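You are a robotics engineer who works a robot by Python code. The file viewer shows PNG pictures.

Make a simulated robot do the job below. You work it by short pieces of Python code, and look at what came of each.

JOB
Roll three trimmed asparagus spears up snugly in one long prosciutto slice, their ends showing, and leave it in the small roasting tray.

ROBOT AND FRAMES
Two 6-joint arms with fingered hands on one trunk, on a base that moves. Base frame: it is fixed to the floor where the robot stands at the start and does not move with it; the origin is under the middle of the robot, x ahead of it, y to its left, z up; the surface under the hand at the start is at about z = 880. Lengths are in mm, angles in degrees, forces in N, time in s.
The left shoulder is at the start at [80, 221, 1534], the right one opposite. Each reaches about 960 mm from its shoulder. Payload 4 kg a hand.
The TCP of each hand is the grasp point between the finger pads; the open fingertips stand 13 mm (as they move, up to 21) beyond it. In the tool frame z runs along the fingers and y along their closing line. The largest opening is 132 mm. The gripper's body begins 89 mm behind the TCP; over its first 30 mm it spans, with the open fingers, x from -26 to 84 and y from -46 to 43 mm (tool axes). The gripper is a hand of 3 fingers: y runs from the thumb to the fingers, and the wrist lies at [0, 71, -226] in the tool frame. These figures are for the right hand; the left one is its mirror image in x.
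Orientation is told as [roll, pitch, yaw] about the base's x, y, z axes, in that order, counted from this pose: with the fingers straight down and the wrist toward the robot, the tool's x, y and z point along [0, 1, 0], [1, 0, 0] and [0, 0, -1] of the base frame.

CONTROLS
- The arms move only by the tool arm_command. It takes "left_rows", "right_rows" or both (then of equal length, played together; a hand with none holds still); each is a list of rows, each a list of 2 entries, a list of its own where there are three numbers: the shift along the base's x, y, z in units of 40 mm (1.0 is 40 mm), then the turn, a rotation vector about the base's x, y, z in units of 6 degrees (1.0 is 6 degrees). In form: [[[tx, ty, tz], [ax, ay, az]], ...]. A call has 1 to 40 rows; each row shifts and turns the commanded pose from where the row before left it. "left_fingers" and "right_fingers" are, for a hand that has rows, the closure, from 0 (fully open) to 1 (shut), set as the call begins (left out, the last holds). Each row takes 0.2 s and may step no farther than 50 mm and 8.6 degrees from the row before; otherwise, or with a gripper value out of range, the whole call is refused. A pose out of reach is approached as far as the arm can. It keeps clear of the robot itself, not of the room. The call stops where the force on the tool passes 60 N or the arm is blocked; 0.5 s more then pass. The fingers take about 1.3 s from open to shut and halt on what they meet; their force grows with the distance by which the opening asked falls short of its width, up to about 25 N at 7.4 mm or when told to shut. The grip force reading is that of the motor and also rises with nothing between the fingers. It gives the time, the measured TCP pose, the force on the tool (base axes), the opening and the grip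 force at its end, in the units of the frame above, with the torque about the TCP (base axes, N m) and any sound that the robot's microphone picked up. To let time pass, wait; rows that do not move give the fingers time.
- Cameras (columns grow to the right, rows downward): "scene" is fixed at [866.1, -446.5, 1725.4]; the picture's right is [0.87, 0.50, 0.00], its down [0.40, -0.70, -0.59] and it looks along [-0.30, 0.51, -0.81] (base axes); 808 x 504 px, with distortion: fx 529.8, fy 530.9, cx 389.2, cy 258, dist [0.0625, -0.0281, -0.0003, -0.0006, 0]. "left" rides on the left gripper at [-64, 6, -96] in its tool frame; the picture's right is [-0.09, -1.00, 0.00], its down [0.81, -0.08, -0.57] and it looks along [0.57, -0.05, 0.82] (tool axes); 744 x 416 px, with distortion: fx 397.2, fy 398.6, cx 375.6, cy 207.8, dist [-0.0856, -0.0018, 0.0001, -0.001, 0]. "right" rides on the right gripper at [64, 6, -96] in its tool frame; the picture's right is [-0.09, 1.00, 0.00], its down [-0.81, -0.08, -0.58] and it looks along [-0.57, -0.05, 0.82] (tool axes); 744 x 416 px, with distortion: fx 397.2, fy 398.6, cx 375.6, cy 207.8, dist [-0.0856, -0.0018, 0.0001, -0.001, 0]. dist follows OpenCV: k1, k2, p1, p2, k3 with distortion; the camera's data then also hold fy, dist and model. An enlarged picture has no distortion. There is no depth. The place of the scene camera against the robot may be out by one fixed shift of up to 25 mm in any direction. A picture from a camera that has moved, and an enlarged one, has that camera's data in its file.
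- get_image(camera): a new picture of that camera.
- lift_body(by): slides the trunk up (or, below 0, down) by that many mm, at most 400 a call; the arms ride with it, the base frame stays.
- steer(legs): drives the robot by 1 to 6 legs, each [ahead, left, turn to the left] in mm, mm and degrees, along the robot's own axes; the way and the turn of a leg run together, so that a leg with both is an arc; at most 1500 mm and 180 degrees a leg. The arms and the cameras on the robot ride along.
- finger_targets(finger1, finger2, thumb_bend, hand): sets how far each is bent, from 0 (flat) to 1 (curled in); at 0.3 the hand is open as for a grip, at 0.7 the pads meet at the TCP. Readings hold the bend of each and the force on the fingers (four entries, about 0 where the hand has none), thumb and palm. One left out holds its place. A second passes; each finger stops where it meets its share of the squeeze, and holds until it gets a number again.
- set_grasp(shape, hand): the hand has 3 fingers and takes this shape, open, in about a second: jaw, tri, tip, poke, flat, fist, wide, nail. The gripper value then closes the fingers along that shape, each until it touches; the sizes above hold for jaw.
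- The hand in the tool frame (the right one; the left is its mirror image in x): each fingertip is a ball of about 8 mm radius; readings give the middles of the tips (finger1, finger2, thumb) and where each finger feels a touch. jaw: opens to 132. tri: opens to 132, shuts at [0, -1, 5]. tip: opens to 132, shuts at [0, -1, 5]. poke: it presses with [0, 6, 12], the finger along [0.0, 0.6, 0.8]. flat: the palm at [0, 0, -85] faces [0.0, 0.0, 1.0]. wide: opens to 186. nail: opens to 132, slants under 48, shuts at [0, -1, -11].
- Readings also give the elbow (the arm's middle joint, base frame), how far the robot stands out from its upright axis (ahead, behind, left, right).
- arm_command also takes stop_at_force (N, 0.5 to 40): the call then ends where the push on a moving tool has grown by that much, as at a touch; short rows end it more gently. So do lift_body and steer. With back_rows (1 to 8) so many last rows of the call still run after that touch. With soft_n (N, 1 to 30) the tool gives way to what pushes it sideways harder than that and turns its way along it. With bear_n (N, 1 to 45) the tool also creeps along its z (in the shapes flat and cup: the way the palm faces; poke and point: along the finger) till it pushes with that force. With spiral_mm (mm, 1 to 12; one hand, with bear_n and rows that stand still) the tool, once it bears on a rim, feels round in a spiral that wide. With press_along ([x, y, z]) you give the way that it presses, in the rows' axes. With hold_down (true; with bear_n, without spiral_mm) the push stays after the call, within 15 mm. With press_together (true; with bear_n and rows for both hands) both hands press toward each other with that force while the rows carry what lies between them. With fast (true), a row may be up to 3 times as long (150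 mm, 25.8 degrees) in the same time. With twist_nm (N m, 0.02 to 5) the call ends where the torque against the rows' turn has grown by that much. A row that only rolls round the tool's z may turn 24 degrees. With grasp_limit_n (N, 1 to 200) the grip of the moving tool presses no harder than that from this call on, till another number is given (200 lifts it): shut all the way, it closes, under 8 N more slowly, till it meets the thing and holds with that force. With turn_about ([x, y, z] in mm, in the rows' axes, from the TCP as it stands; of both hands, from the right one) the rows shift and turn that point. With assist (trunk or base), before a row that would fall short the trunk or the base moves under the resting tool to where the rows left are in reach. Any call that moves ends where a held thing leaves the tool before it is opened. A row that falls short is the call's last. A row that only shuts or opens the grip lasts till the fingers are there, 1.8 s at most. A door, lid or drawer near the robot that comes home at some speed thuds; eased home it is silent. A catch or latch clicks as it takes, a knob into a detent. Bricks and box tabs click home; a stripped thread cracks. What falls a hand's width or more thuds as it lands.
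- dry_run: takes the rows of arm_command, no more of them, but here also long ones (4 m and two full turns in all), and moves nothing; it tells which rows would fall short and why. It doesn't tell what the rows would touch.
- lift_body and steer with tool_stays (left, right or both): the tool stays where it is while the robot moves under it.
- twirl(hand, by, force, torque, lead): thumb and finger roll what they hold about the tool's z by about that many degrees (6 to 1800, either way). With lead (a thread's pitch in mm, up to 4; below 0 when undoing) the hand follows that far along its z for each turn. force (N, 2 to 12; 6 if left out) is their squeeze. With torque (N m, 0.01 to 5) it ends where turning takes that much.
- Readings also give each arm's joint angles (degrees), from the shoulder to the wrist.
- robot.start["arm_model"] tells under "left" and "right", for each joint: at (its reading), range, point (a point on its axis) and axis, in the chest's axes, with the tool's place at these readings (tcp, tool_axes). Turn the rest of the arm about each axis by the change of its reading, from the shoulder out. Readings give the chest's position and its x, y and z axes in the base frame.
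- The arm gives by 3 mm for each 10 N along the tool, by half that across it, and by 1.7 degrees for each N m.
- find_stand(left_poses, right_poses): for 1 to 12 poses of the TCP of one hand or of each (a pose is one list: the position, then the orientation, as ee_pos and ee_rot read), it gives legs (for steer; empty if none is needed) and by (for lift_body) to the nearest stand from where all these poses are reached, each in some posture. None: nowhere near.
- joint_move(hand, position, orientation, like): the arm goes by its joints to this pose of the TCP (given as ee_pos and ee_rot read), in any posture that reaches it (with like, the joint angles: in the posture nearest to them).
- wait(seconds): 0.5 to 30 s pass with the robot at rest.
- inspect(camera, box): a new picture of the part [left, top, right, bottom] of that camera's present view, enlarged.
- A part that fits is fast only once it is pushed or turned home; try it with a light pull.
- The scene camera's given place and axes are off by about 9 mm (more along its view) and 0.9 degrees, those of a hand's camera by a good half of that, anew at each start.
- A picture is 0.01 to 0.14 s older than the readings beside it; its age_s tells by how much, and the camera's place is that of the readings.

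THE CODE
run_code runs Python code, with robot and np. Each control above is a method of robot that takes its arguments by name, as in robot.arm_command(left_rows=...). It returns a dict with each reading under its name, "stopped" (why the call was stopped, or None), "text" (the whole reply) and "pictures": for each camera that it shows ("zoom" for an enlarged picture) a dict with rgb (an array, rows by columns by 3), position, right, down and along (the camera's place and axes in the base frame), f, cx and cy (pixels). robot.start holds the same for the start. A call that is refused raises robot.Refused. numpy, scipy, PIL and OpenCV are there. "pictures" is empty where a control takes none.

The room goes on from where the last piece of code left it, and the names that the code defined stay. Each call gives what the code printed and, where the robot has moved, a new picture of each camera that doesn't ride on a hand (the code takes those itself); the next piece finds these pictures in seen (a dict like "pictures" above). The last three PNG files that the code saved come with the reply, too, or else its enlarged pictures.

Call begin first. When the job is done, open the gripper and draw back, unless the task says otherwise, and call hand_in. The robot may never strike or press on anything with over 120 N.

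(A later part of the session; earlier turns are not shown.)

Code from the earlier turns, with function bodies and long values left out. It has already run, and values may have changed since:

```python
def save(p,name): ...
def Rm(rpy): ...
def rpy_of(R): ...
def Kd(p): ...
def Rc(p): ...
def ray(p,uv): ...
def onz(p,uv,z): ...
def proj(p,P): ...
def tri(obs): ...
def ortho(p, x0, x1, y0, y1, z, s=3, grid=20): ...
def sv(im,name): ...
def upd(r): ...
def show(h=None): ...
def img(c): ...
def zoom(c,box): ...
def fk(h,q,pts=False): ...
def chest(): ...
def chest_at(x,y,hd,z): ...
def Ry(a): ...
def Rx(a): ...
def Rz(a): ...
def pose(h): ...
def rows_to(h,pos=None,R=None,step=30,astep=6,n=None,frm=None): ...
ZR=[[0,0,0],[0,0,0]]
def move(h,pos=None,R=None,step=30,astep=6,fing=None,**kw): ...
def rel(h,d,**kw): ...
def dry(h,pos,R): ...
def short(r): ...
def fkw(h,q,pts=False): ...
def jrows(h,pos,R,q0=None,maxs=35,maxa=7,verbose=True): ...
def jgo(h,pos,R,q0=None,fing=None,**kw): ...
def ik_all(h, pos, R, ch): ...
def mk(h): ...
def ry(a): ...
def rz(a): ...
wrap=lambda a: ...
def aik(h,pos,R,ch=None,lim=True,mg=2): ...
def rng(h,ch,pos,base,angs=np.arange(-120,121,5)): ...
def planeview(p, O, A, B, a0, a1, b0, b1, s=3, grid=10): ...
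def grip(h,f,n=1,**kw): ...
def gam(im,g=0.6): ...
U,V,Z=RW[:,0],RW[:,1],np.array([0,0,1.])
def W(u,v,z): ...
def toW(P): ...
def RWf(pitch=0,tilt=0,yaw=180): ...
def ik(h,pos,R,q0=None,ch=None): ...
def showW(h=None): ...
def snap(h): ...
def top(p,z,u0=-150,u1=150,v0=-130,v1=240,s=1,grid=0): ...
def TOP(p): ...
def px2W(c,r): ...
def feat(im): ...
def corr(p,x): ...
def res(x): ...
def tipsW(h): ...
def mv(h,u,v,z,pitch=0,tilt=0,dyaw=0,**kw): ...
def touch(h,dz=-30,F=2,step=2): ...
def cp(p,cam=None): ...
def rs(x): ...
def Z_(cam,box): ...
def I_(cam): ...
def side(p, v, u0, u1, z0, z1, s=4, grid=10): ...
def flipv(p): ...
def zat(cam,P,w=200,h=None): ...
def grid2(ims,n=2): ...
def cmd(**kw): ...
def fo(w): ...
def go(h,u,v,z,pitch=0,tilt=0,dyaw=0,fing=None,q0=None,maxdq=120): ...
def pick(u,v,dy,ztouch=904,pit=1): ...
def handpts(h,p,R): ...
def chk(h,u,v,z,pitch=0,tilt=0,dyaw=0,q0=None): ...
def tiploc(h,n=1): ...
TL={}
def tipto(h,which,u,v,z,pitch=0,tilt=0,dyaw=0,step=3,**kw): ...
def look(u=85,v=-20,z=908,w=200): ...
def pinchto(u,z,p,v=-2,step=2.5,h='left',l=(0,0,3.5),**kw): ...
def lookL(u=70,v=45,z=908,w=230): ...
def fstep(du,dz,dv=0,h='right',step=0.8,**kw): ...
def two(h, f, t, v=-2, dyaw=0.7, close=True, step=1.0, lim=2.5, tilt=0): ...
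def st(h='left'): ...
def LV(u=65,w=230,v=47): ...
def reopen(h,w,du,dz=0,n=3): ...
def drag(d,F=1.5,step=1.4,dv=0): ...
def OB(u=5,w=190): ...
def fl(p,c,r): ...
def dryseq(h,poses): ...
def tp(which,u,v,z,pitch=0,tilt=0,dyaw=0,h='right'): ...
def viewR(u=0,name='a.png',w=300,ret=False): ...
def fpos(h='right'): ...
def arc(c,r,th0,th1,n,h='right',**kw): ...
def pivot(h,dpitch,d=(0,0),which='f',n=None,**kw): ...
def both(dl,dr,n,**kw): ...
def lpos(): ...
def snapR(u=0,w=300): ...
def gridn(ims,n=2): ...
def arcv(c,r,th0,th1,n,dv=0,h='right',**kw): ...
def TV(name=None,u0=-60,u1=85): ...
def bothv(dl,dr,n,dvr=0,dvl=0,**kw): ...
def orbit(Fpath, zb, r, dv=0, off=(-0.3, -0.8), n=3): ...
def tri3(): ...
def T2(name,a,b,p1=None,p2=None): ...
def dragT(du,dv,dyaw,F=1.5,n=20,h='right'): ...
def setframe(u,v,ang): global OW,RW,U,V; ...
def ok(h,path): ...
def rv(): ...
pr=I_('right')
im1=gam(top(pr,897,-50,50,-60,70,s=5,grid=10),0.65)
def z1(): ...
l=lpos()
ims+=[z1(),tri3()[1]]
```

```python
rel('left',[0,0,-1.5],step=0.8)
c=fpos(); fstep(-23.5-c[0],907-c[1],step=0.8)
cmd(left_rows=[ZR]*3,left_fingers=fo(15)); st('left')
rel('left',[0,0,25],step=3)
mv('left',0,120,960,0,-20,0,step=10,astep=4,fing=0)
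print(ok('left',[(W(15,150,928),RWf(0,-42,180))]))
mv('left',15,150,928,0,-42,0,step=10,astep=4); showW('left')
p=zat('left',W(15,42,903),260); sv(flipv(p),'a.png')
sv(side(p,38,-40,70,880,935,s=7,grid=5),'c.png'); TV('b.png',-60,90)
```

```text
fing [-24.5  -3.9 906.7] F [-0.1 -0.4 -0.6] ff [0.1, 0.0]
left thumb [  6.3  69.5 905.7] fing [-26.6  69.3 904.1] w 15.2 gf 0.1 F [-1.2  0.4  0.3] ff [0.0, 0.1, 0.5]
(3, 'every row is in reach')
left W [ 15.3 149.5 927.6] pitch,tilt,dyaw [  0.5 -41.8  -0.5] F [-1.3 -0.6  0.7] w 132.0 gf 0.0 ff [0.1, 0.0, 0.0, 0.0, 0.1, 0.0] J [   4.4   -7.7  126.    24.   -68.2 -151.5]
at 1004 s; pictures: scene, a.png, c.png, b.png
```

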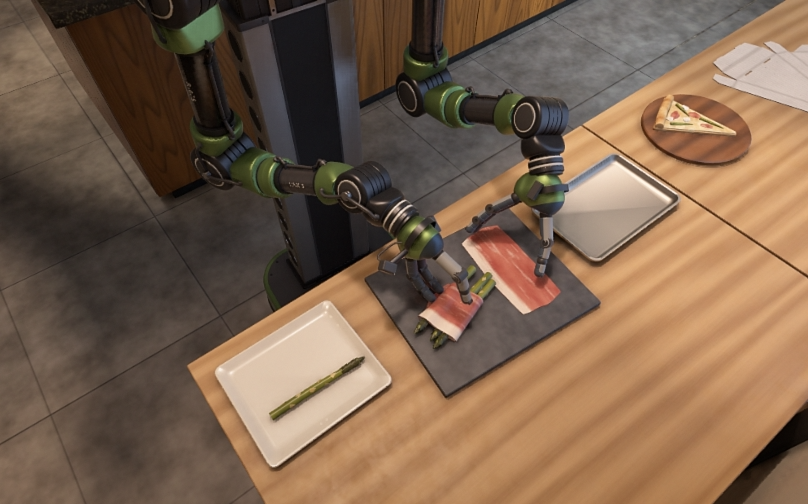

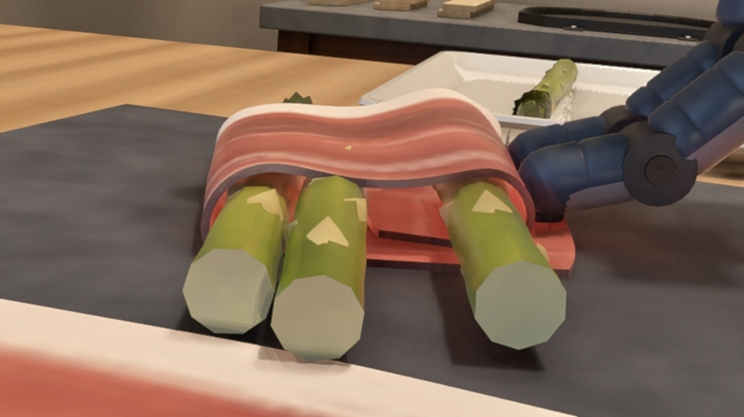

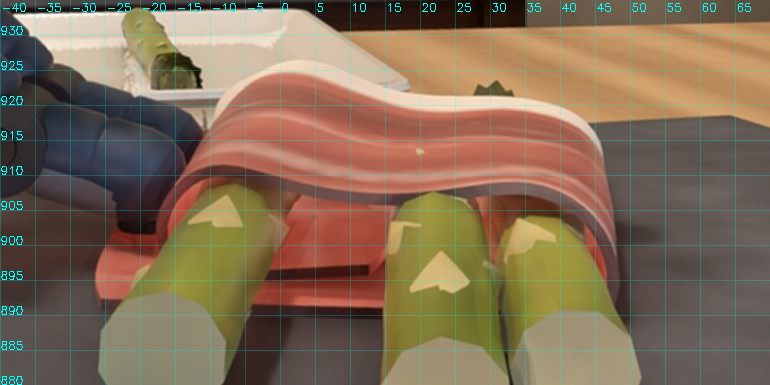

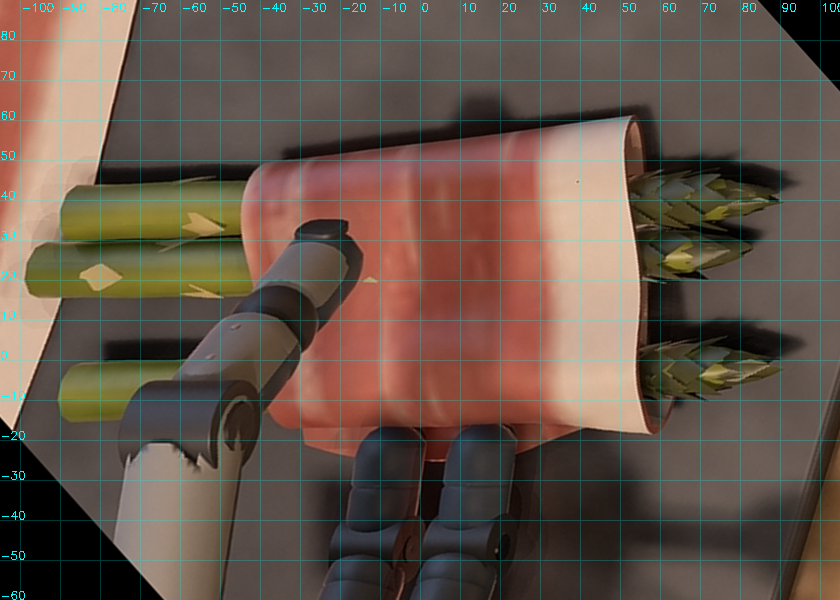

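```python
mv('left',15,110,965,0,-15,0,step=10,astep=4,fing=fo(66))
mv('left',15,69,940,0,0,0,step=8,astep=4)
mv('left',15,69,908.5,0,0,0,step=3); st('left')
ims=[I_('left')['rgb']]
for w,u in ((60,12.5),(54,10),(48,7.5),(42,5)):
    c=toW(pose('left')[0])
    cmd(left_rows=[[list(U*(u-c[0])/3/40),[0,0,0]]]*3,left_fingers=fo(w),grasp_limit_n=2.5); st('left')
    if w in(54,42): ims.append(I_('left')['rgb'])
sv(gridn(ims+[flipv(I_('right'))],2),'a.png'); TV('b.png',-60,90)
```

```text
left thumb [ 57.6  69.8 906.3] fing [-25.2  69.3 904.8] w 66.4 gf 0.0 F [-0.1  0.9  0.1] ff [0.0, 0.0, 0.0]
left thumb [ 50.9  69.3 905.3] fing [-26.   69.1 903.9] w 59.9 gf 0.1 F [0.4 0.5 1.1] ff [0.0, 0.1, 0.0]
left thumb [ 46.6  69.7 904.5] fing [-24.5  69.7 902.8] w 55.0 gf 0.0 F [ 0.5 -0.5  0.9] ff [0.1, 0.1, 0.2]
left thumb [ 40.   69.1 905. ] fing [-24.   68.5 904.2] w 48.6 gf 0.0 F [-0.7 -0.1  0. ] ff [0.0, 0.1, 0.1]
left thumb [ 36.9  70.2 904.4] fing [-24.8  69.9 903.5] w 43.6 gf 0.0 F [ 1.1 -1.2 -0.5] ff [0.7, 0.0, 1.1]
at 1014 s; pictures: scene, a.png, b.png
```

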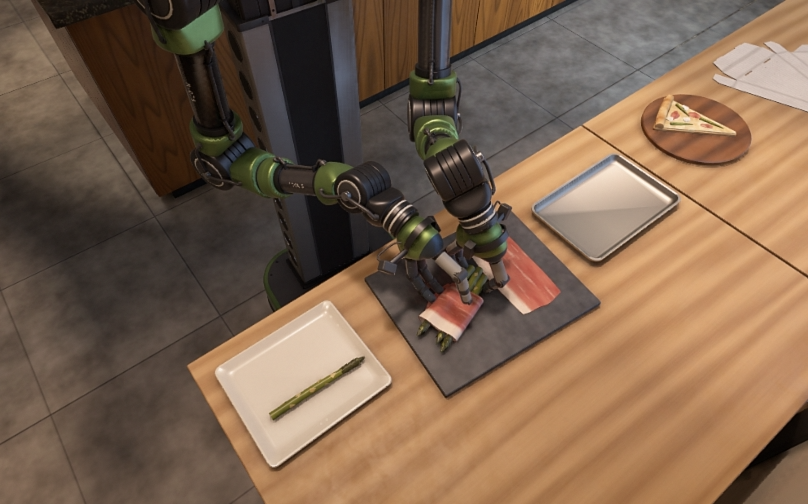

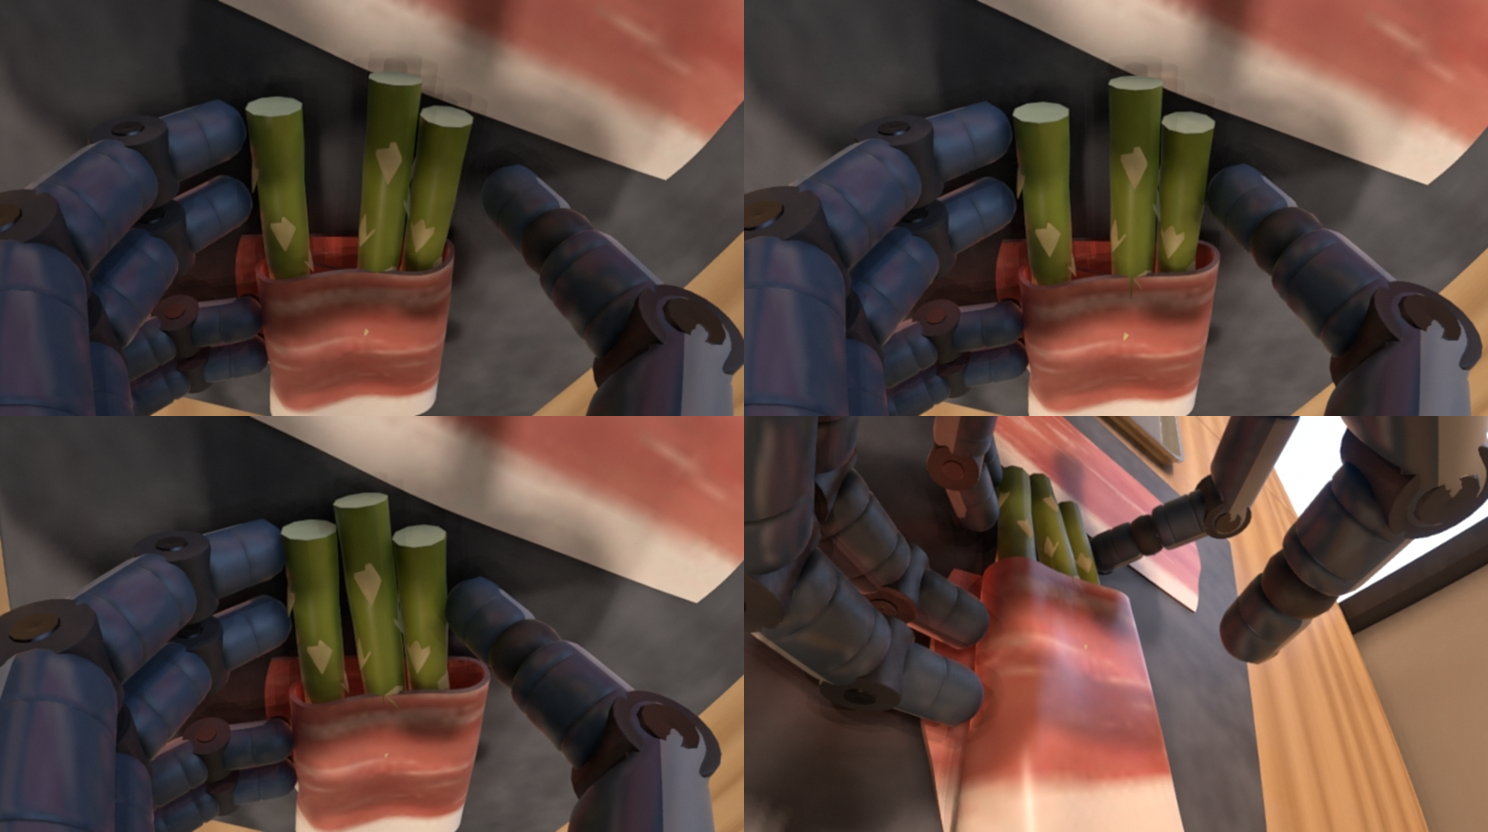

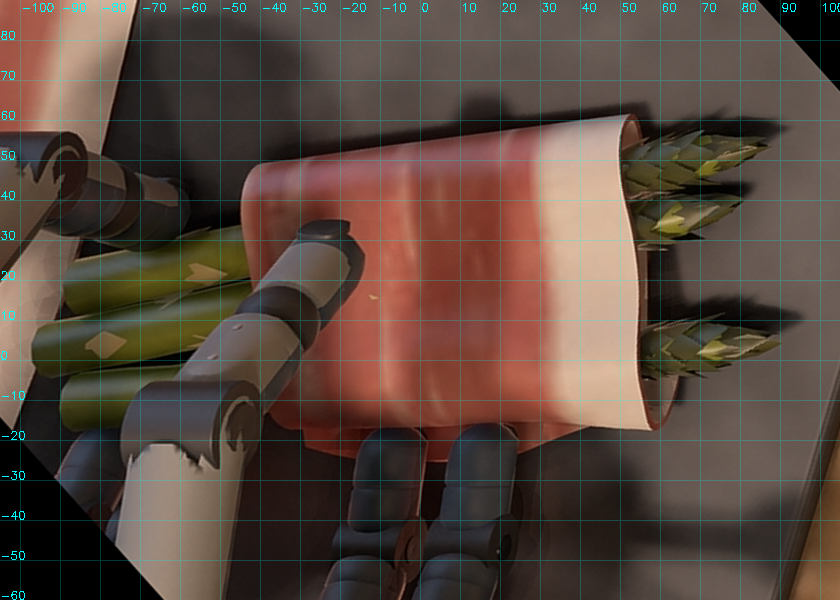

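```python
fstep(-6,3,step=1.5); fstep(-10,30,step=6)
path=[(W(-10,-60,975),RWf(-30,10,180-14)),(W(22,-74,960),RWf(0,0,180-12)),(W(22,-74,908),RWf(0,0,180-12)),(W(10,-74,908),RWf(0,0,180-12))]
print(ok('right',path))
move('right',*path[0],step=12,astep=4,fing=fo(78)); move('right',*path[1],step=12,astep=4)
mv('right',22,-72,925,0,0,-12,step=5); showW('right')
sv(flipv(I_('right')),'a.png')
mv('right',22,-72,908.5,0,0,-12,step=2.5); st('right')
sv(flipv(I_('right')),'c.png'); TV('b.png',-60,90)
```

```text
fing [-29.8  -5.  909.1] F [ 0.6  0.1 -0.9] ff [0.0, 0.0]
fing [-39.6  -5.  938.5] F [-0.   0.7  0.3] ff [0.0, 0.0]
(10, 'every row is in reach')
right W [ 22.2 -72.3 924.8] pitch,tilt,dyaw [ -0.1  -0.  -12. ] F [0.5 0.5 0.1] w 78.5 gf 0.1 ff [0.0, 0.1, 0.0, 0.0, 0.1, 0.0] J [ -16.8   13.3  111.5   -8.4  -85.3 -169.4]
right thumb [ 69.7 -83.2 906.7] fing [-23.4 -62.6 905.2] w 78.6 gf 0.1 F [ 0.5 -0.6  0. ] ff [0.0, 0.0, 0.0]
at 1026 s; pictures: scene, a.png, c.png, b.png
```

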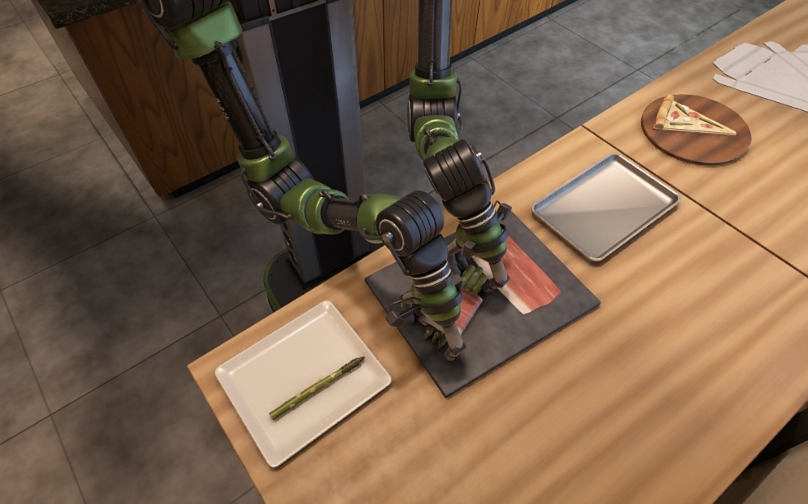

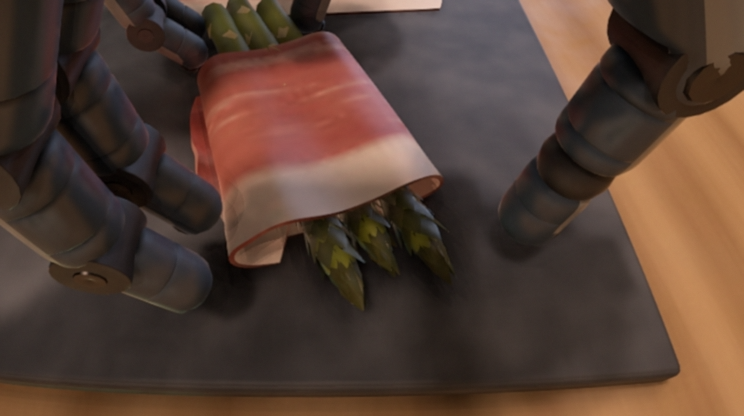

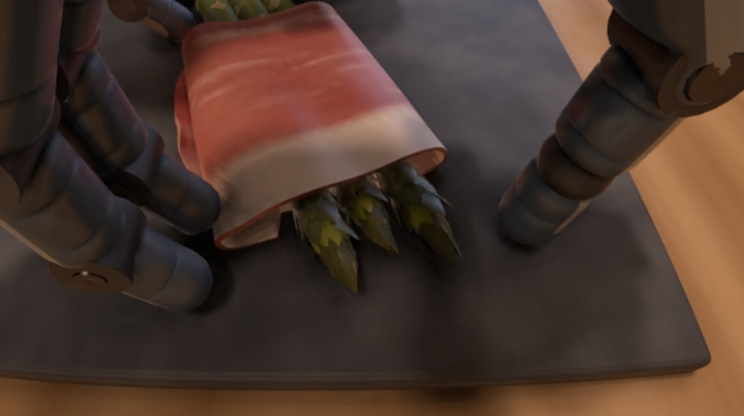

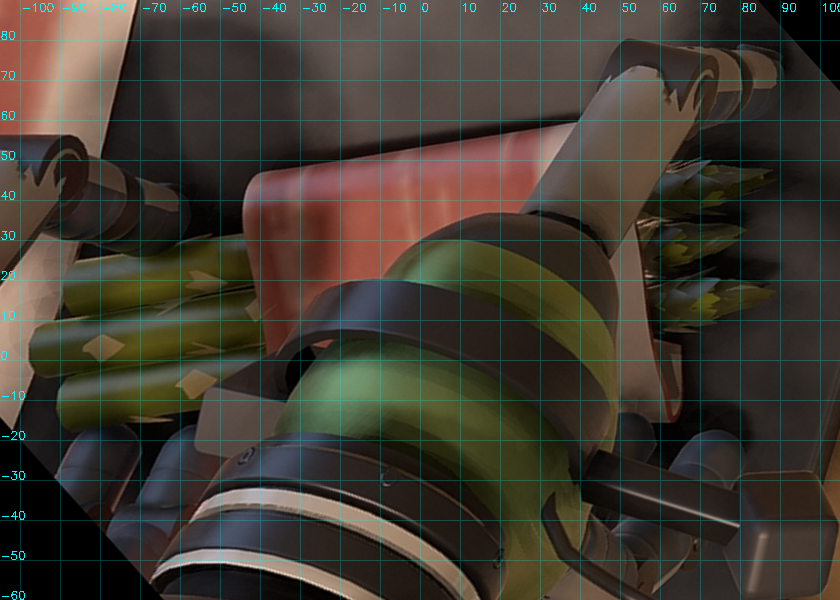

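```python
fstep(-4,0,dv=14,step=2); st('right')
def closeF(h,w0,w1,n=3,keep='f',lim=2.5):
    p,R=pose(h); y=R[:,1]; s=(w0-w1)/2*(1 if keep=='f' else -1)
    return cmd(**{h+'_rows':[[list(y*s/n/40),[0,0,0]]]*n,h+'_fingers':fo(w1)},grasp_limit_n=lim)
ims=[];w=78
for w1 in (70,64,58,53,48):
    closeF('right',w,w1); w=w1; st('right')
    if w1 in (64,53,48): ims.append(gam(flipv(zat('right',W(15,-55,900),420)),0.7))
ims.append(I_('left')['rgb']); st('left')
sv(gridn(ims,2),'a.png'); TV('b.png',-60,90)
```

```text
fing [-27.7 -47.4 905.2] F [-0.3  0.1  0.4] ff [0.0, 0.1]
right thumb [ 65.7 -68.  907.4] fing [-27.7 -47.4 905.2] w 79.4 gf 0.1 F [-0.3  0.1  0.4] ff [0.0, 0.1, 0.1]
right thumb [ 56.7 -65.9 906.4] fing [-29.3 -47.3 905.3] w 70.2 gf 0.1 F [-0.2  0.1 -0.5] ff [0.0, 0.1, 0.0]
right thumb [ 52.  -65.5 906.3] fing [-27.6 -48.9 906.1] w 64.6 gf 0.1 F [0.9 0.6 1.1] ff [0.0, 0.0, 0.2]
right thumb [ 47.7 -64.2 905.5] fing [-26.4 -48.6 903.8] w 58.8 gf 0.1 F [ 0.1 -0.8  0.6] ff [0.0, 0.0, 0.3]
right thumb [ 42.8 -62.4 906.7] fing [-26.2 -48.8 905.3] w 53.9 gf 0.0 F [-0.1  0.1  0.2] ff [0.0, 0.1, 0.1]
right thumb [ 35.  -62.4 906.3] fing [-24.8 -49.7 904.9] w 44.0 gf 0.5 F [ 0.2 -0.1  0.8] ff [0.0, 0.0, 0.7]
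left thumb [ 35.8  69.6 906.1] fing [-25.2  69.5 904.1] w 43.4 gf 0.1 F [-0.2 -0.1  0.3] ff [0.2, 0.0, 0.4]
at 1035 s; pictures: scene, a.png, b.png
```

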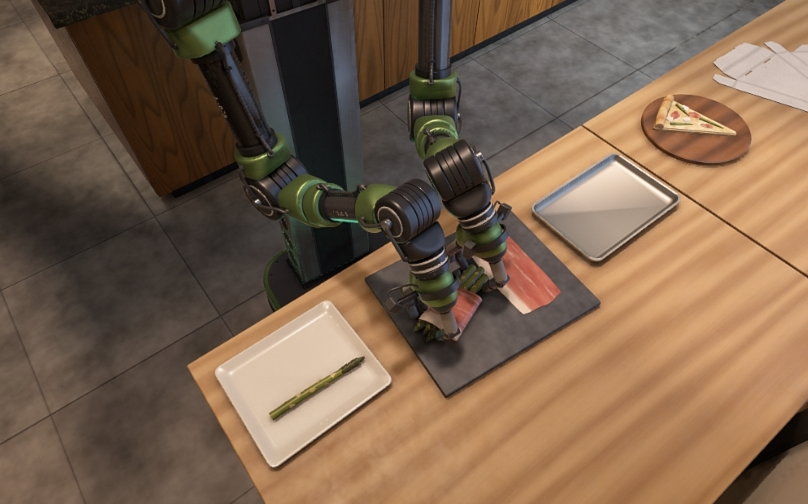

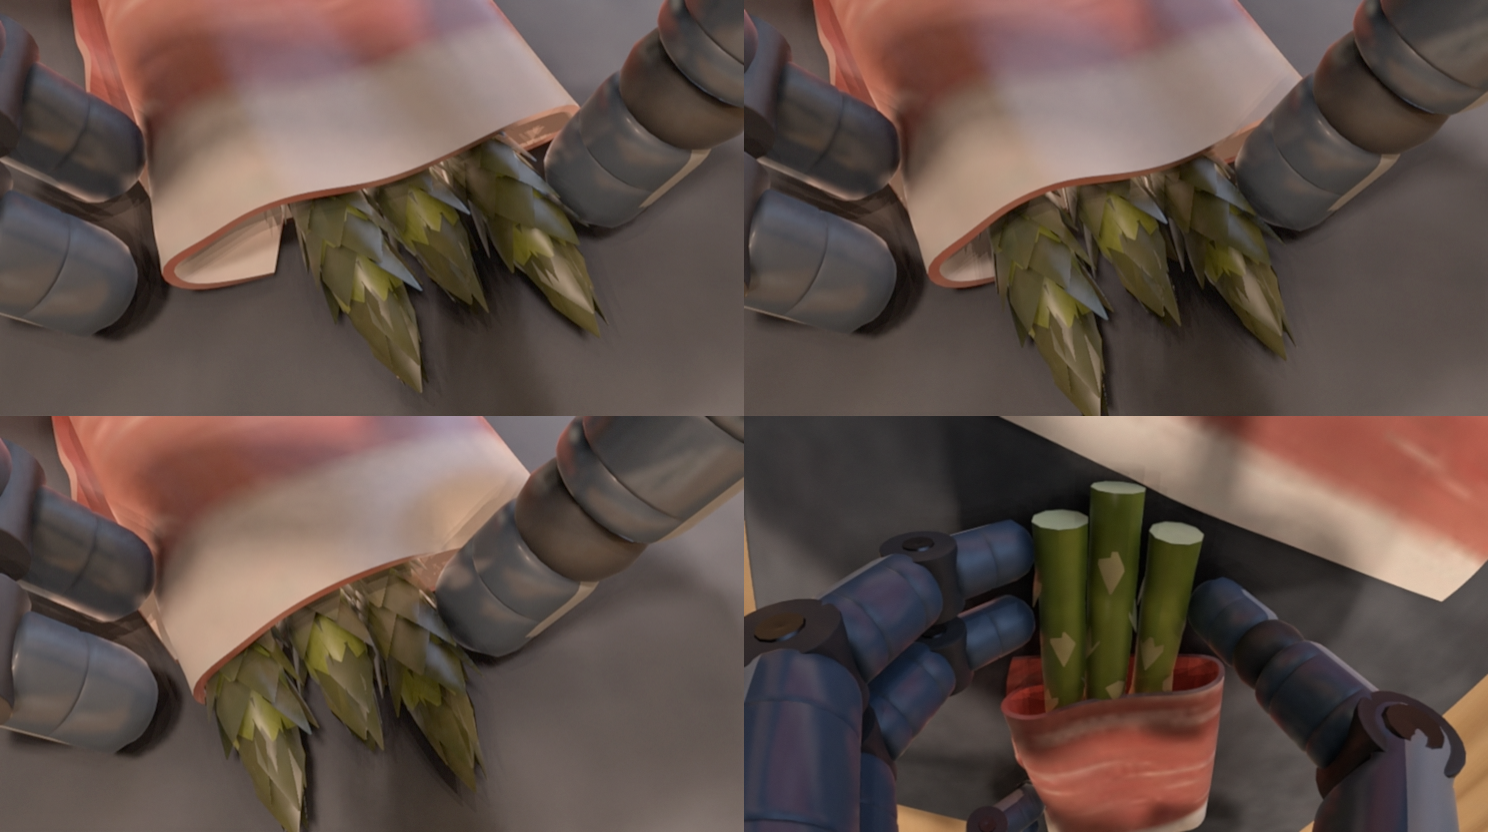

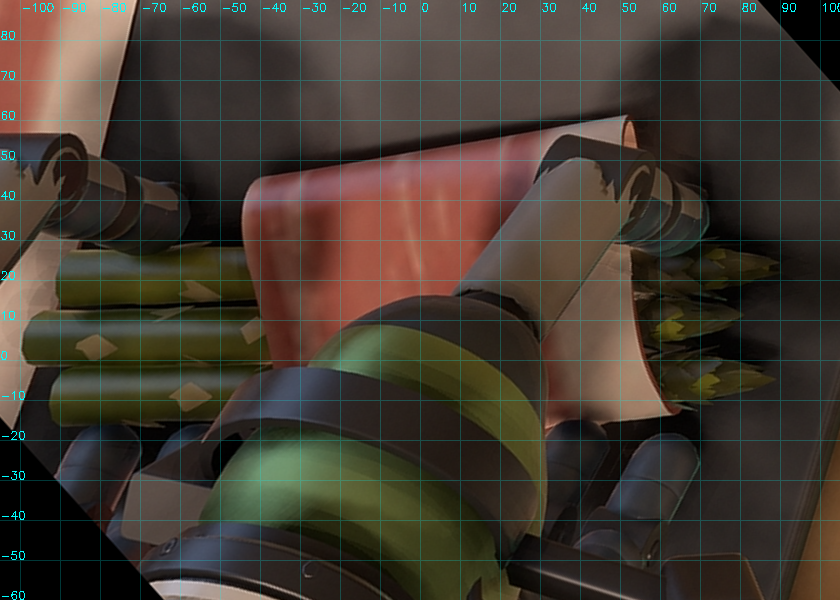

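```python
cmd(right_rows=[ZR]*3,right_fingers=fo(52),left_rows=[ZR]*3,left_fingers=fo(50))
cmd(right_rows=[[[0,0,0.1],[0,0,0]]]*8,left_rows=[[[0,0,0.1],[0,0,0]]]*8)
mv('left',5,120,960,0,-20,0,step=10,astep=4,fing=0)
mv('left',15,150,928,0,-42,0,step=10,astep=4)
mv('right',10,-100,965,-5,10,-18,step=10,astep=4,fing=0)
mv('right',5,-130,940,-10,30,-22,step=10,astep=4)
def XS(u=15,v=38):
    p=zat('left',W(u,42,903),280); return side(p,v,u-55,u+55,880,935,s=6.75,grid=5)
sv(XS(),'c.png'); sv(look(15,-50,903,300),'a.png'); TV('b.png',-60,90)
```

```text
at 1046 s; pictures: scene, c.png, a.png, b.png
```

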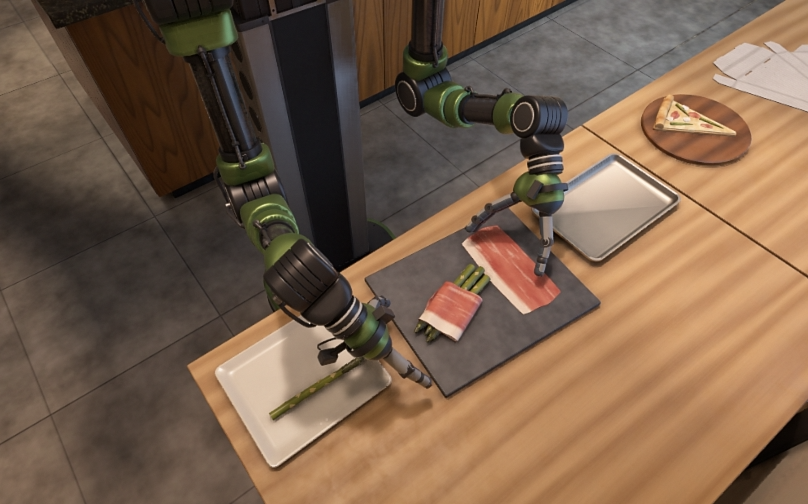

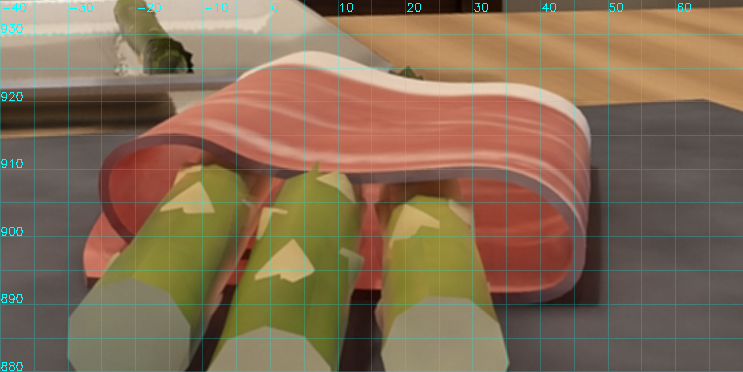

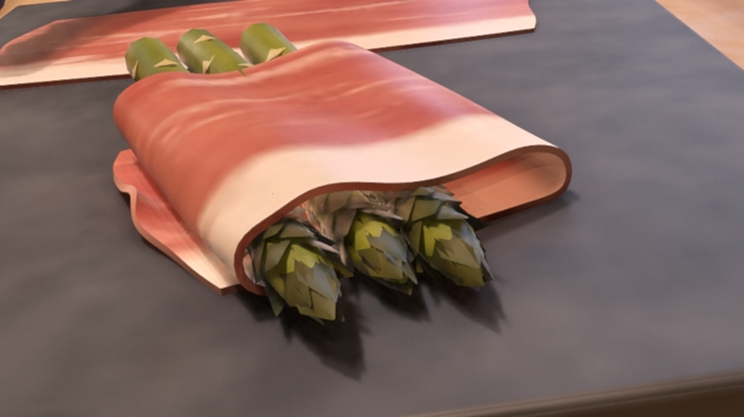

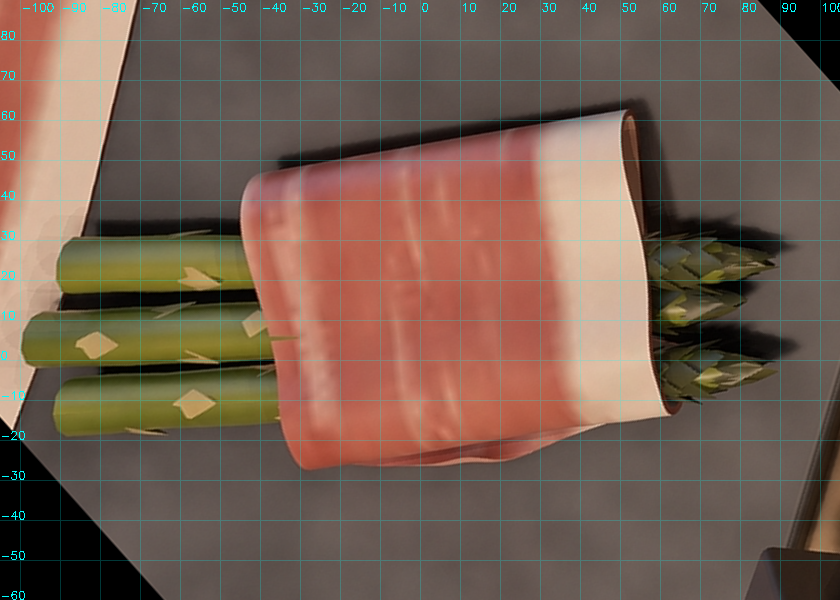

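```python
mv('right',-5,-110,965,-15,22,-22,step=12,astep=4,fing=fo(64))
grip('right',fo(64),2); TL['right']=tiploc('right')
path=[(W(-15,-90,965),RWf(-24,18,180-20)),tp('f',-48,-40,945,-38,10,-12),tp('f',-40,-10,925,-38,0,3),tp('f',-36,-10,908,-38,0,4),tp('f',30,-4,907,-38,0,4)]
print(ok('right',path))
for P,R in path[:3]: move('right',P,R,step=10,astep=4)
move('right',*path[3],step=3); print(fpos()); showW('right')
ims=[]
c=fpos(); fstep(-24-c[0],907.3-c[1],step=1.0); ims.append(XS())
c=fpos(); fstep(10,907.3-c[1],dv=1.5,step=1.0); ims.append(XS())
c=fpos(); fstep(10,907.3-c[1],dv=1.5,step=1.0); ims.append(XS())
sv(np.vstack(ims),'c.png'); TV('b.png',-60,90)
```

```text
(11, 'every row is in reach')
[-36.2 906.6]
right W [ -7.8  -7.6 935.7] pitch,tilt,dyaw [-37.7   0.2   4. ] F [0.3 1.  0.3] w 64.8 gf 0.1 ff [0.0, 0.0, 0.0, 0.0, 0.0, 0.1] J [ -26.4  -13.6  126.8  -13.   -36.4 -170.1]
fing [-24.2 -10.2 908.2] F [-0.1 -0.1 -0.4] ff [0.0, 0.1]
fing [-15.7  -9.  907.4] F [-0.9  0.4  0.1] ff [0.0, 0.0]
fing [ -3.6  -7.8 908.2] F [-0.5 -0.4  0.4] ff [0.1, 0.1]
at 1062 s; pictures: scene, c.png, b.png
```

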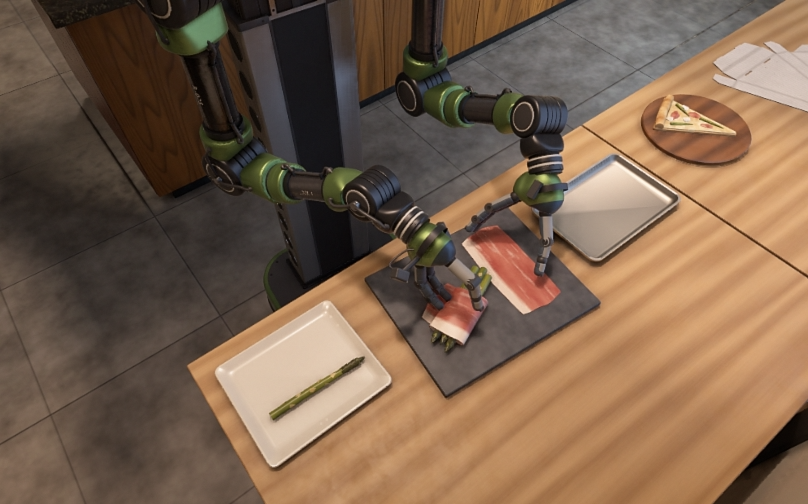

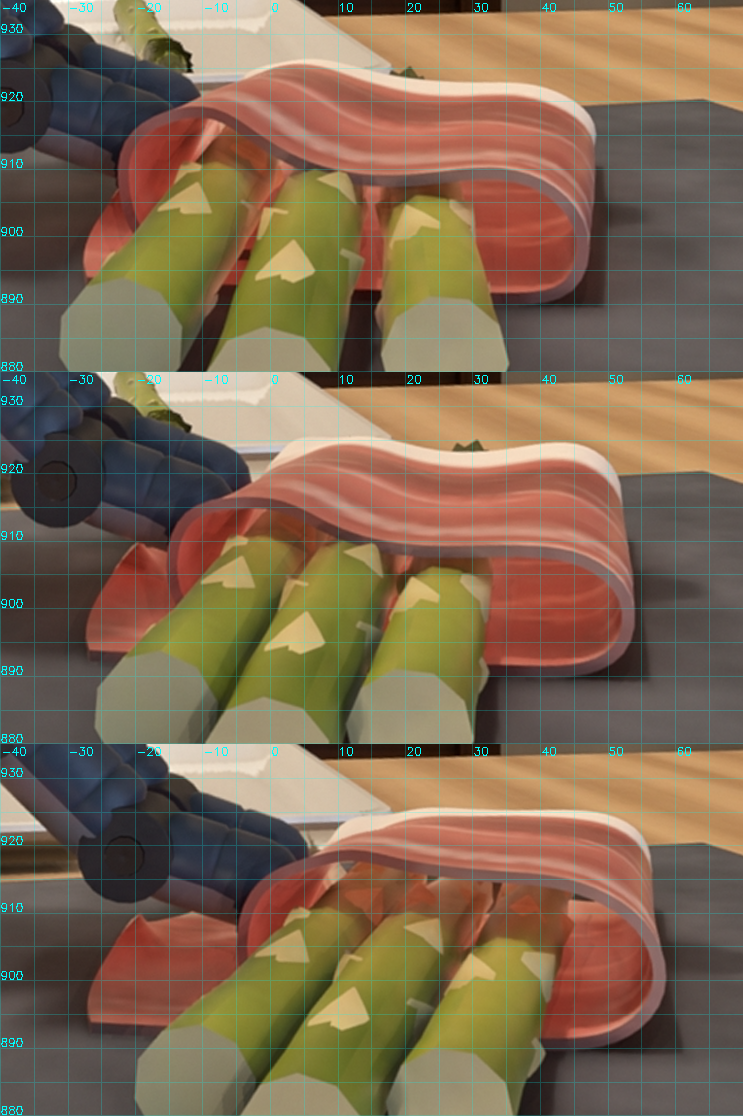

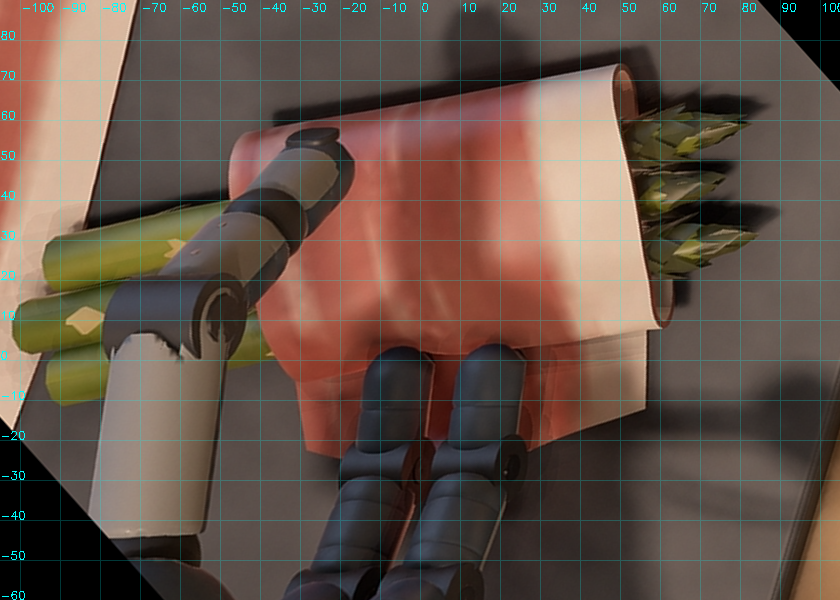

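```python
TL['left']=tiploc('left')
def tpl(which,u,v,z,pitch=0,tilt=0,dyaw=0): return tp(which,u,v,z,pitch,tilt,dyaw,h='left')
path=[(W(-30,150,960),RWf(0,-25,180+5)),tpl('t',3,116,935,3,-15,10),tpl('t',3,116,905,3,-15,10),tpl('t',10,90,905,3,-15,10)]
print(ok('left',path))
for P,R in path[:2]: move('left',P,R,step=10,astep=4)
move('left',*tpl('t',3.5,114,905.3,3,-15,10),step=3); st('left')
move('left',*tpl('t',8,93,905,3,-15,10),step=1.2); st('left')
TV('b.png',-60,90); sv(I_('left')['rgb'],'a.png')
```

```text
(7, 'every row is in reach')
left thumb [  3.  113.1 905.3] fing [-143.6   88.3  919.5] w 131.2 gf 0.0 F [-0.   0.2  0.6] ff [0.0, 0.0, 0.1]
left thumb [  6.7  93.  906. ] fing [-139.8   67.   919.8] w 131.2 gf 0.1 F [ 0.6  0.3 -0.2] ff [0.1, 0.0, 0.4]
at 1073 s; pictures: scene, b.png, a.png
```

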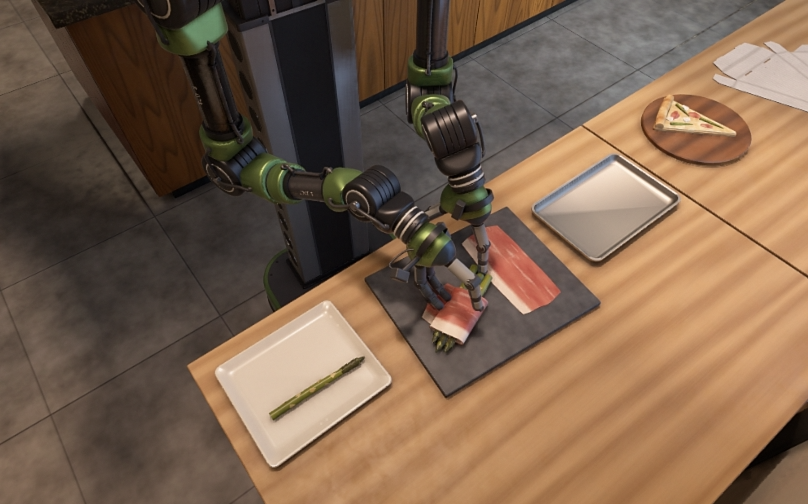

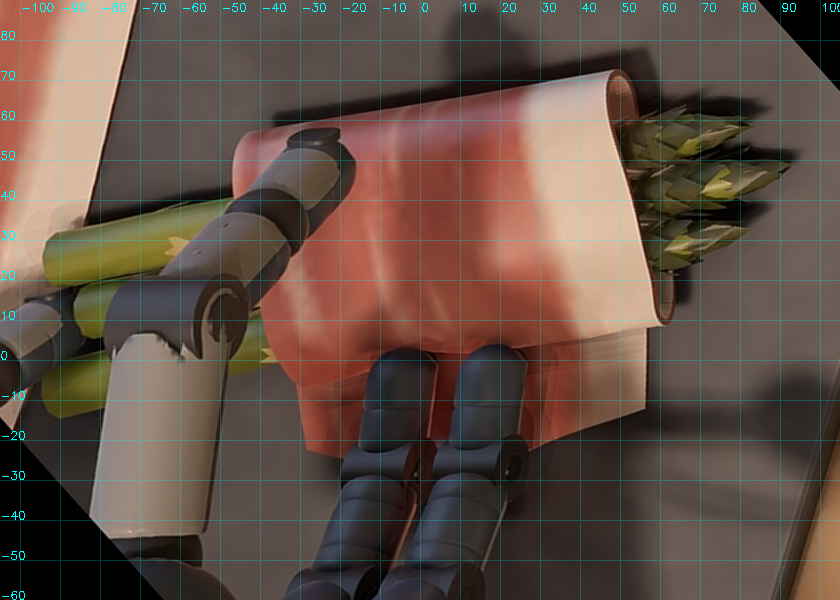

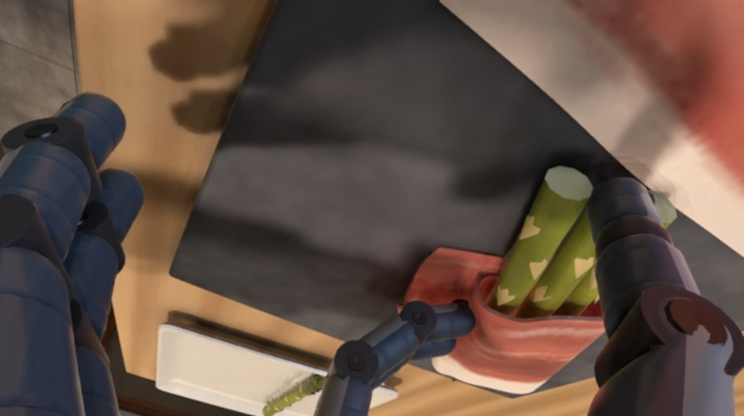

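```python
def lt(u,v,z,step=2): move('left',*tpl('t',u,v,z,3,-15,10),step=step)
lt(3,108,906,3); lt(-13,107,905.5,3); lt(-9,90,905,1.2); st('left')
lt(-12,106,906,3); lt(-5,110,915,4); lt(21,107,915,4); lt(21.5,105,905.5,3); lt(23.5,96.3,905,1.0); st('left')
lt(21,108,908,3); lt(15,115,935,6)
TV('b.png',-60,90); sv(I_('left')['rgb'],'a.png')
```

```text
left thumb [ -8.5  90.4 902.3] fing [-155.    64.4  915.7] w 131.2 gf 0.0 F [-1.   0.6 -0.6] ff [0.1, 0.1, 0.3]
left thumb [ 23.2  96.6 905.5] fing [-123.4   71.6  920.1] w 131.2 gf 0.0 F [ 0.5 -0.1  0.1] ff [0.0, 0.0, 0.2]
at 1091 s; pictures: scene, b.png, a.png
```

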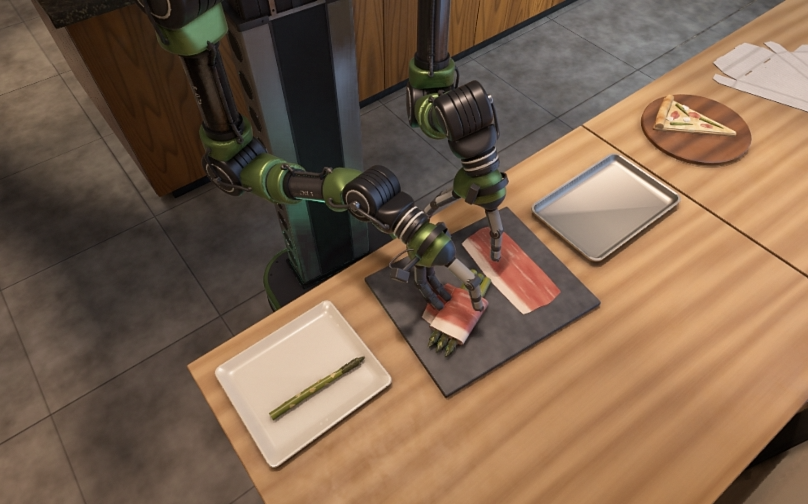

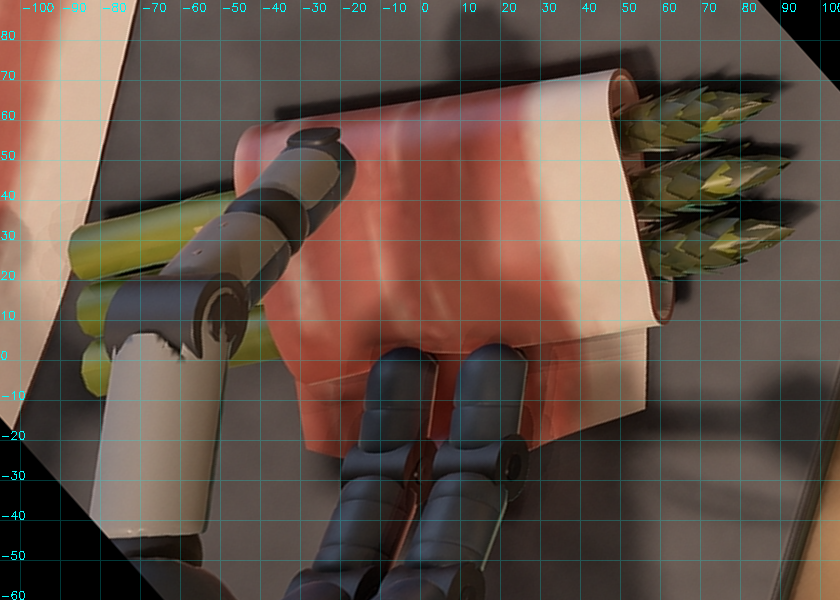

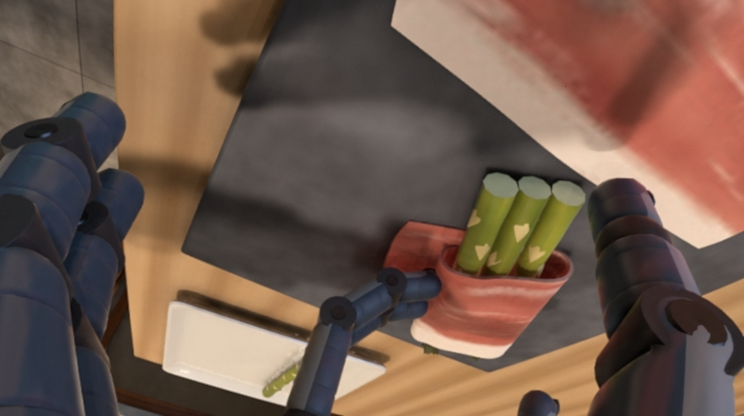

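```python
mv('left',0,150,955,0,-30,6,step=10,astep=4)
mv('left',15,160,930,0,-42,9,step=10,astep=4)
fstep(-5,0,step=1.5); fstep(-2,0,dv=12,step=2)
ims=[]
c=fpos(); fstep(-3-c[0],907.3-c[1],step=1.0); ims.append(XS(30))
c=fpos(); fstep(10,907.3-c[1],dv=3,step=1.0); ims.append(XS(30))
c=fpos(); fstep(10,907.3-c[1],dv=3,step=1.0); ims.append(XS(30))
sv(np.vstack(ims),'c.png'); TV('b.png',-45,105)
```

```text
fing [ -8.2  -6.1 906.7] F [ 0.8  0.7 -0.5] ff [0.0, 0.0]
fing [-11.3   3.8 906.5] F [-0.5  0.3  1.5] ff [0.0, 0.1]
fing [ -2.7   5.  908.3] F [-1.   1.1 -0.3] ff [0.0, 0.0]
fing [  6.8   5.2 906. ] F [-1.   0.6  0.2] ff [0.0, 0.0]
fing [ 16.4  11.5 908.8] F [-0.4  0.1  0.5] ff [0.0, 0.0]
at 1105 s; pictures: scene, c.png, b.png
```

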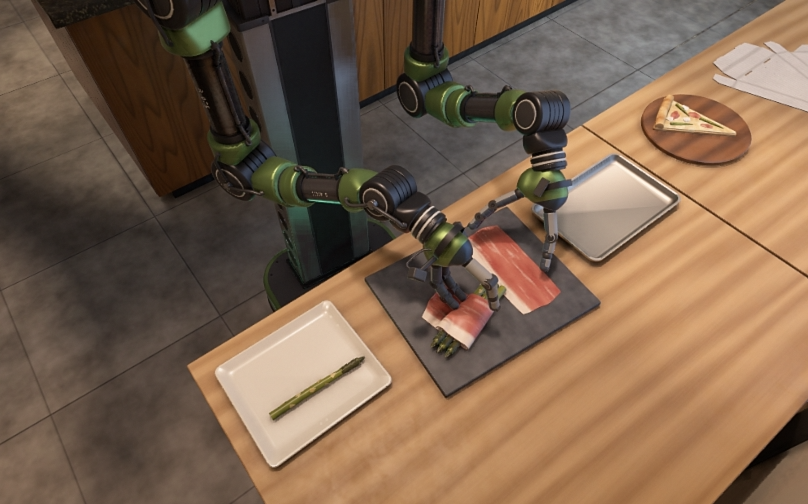

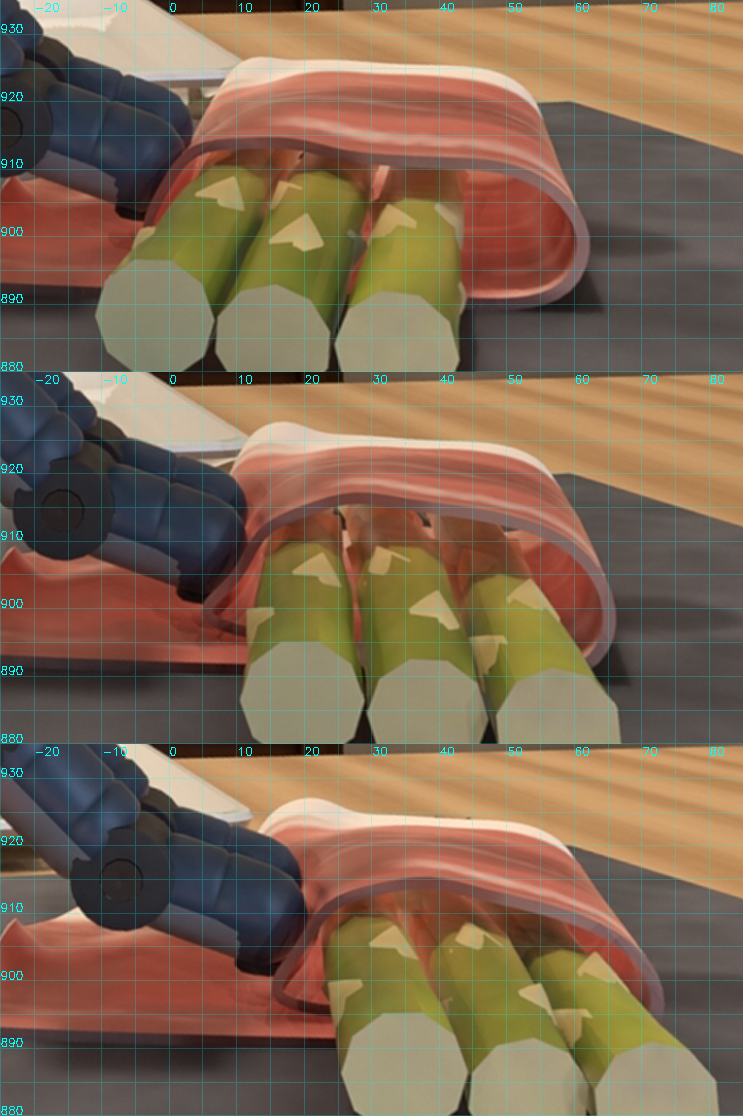

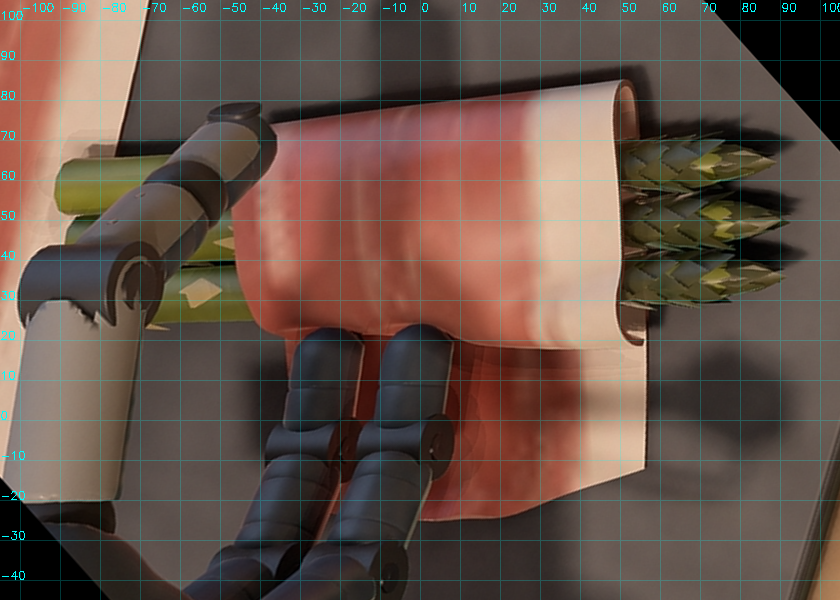

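```python
mv('left',40,160,930,0,-42,5,step=10,astep=4)
fstep(-5,0,step=1.5); fstep(-2,0,dv=-14,step=2)
ims=[]
c=fpos(); fstep(18-c[0],907-c[1],step=1.0); ims.append(XS(40,44))
c=fpos(); fstep(6,907-c[1],dv=0.5,step=0.8); ims.append(XS(40,44))
c=fpos(); fstep(6,907-c[1],dv=0.5,step=0.8); ims.append(XS(40,44))
sv(np.vstack(ims),'c.png'); TV('b.png',-45,105)
```

```text
fing [ 12.2  11.1 908.4] F [-0.3  1.  -0.8] ff [0.0, 0.0]
fing [  9.   -3.1 908.5] F [ 0.6  0.  -0.1] ff [0.0, 0.0]
fing [ 18.8  -3.1 907.8] F [-0.2 -0.1  0. ] ff [0.1, 0.0]
fing [ 24.3  -3.6 906.7] F [-1.3 -0.6 -0.1] ff [0.0, 0.0]
fing [ 30.8  -1.9 906.3] F [-1.   1.   0.7] ff [0.1, 0.0]
at 1116 s; pictures: scene, c.png, b.png
```

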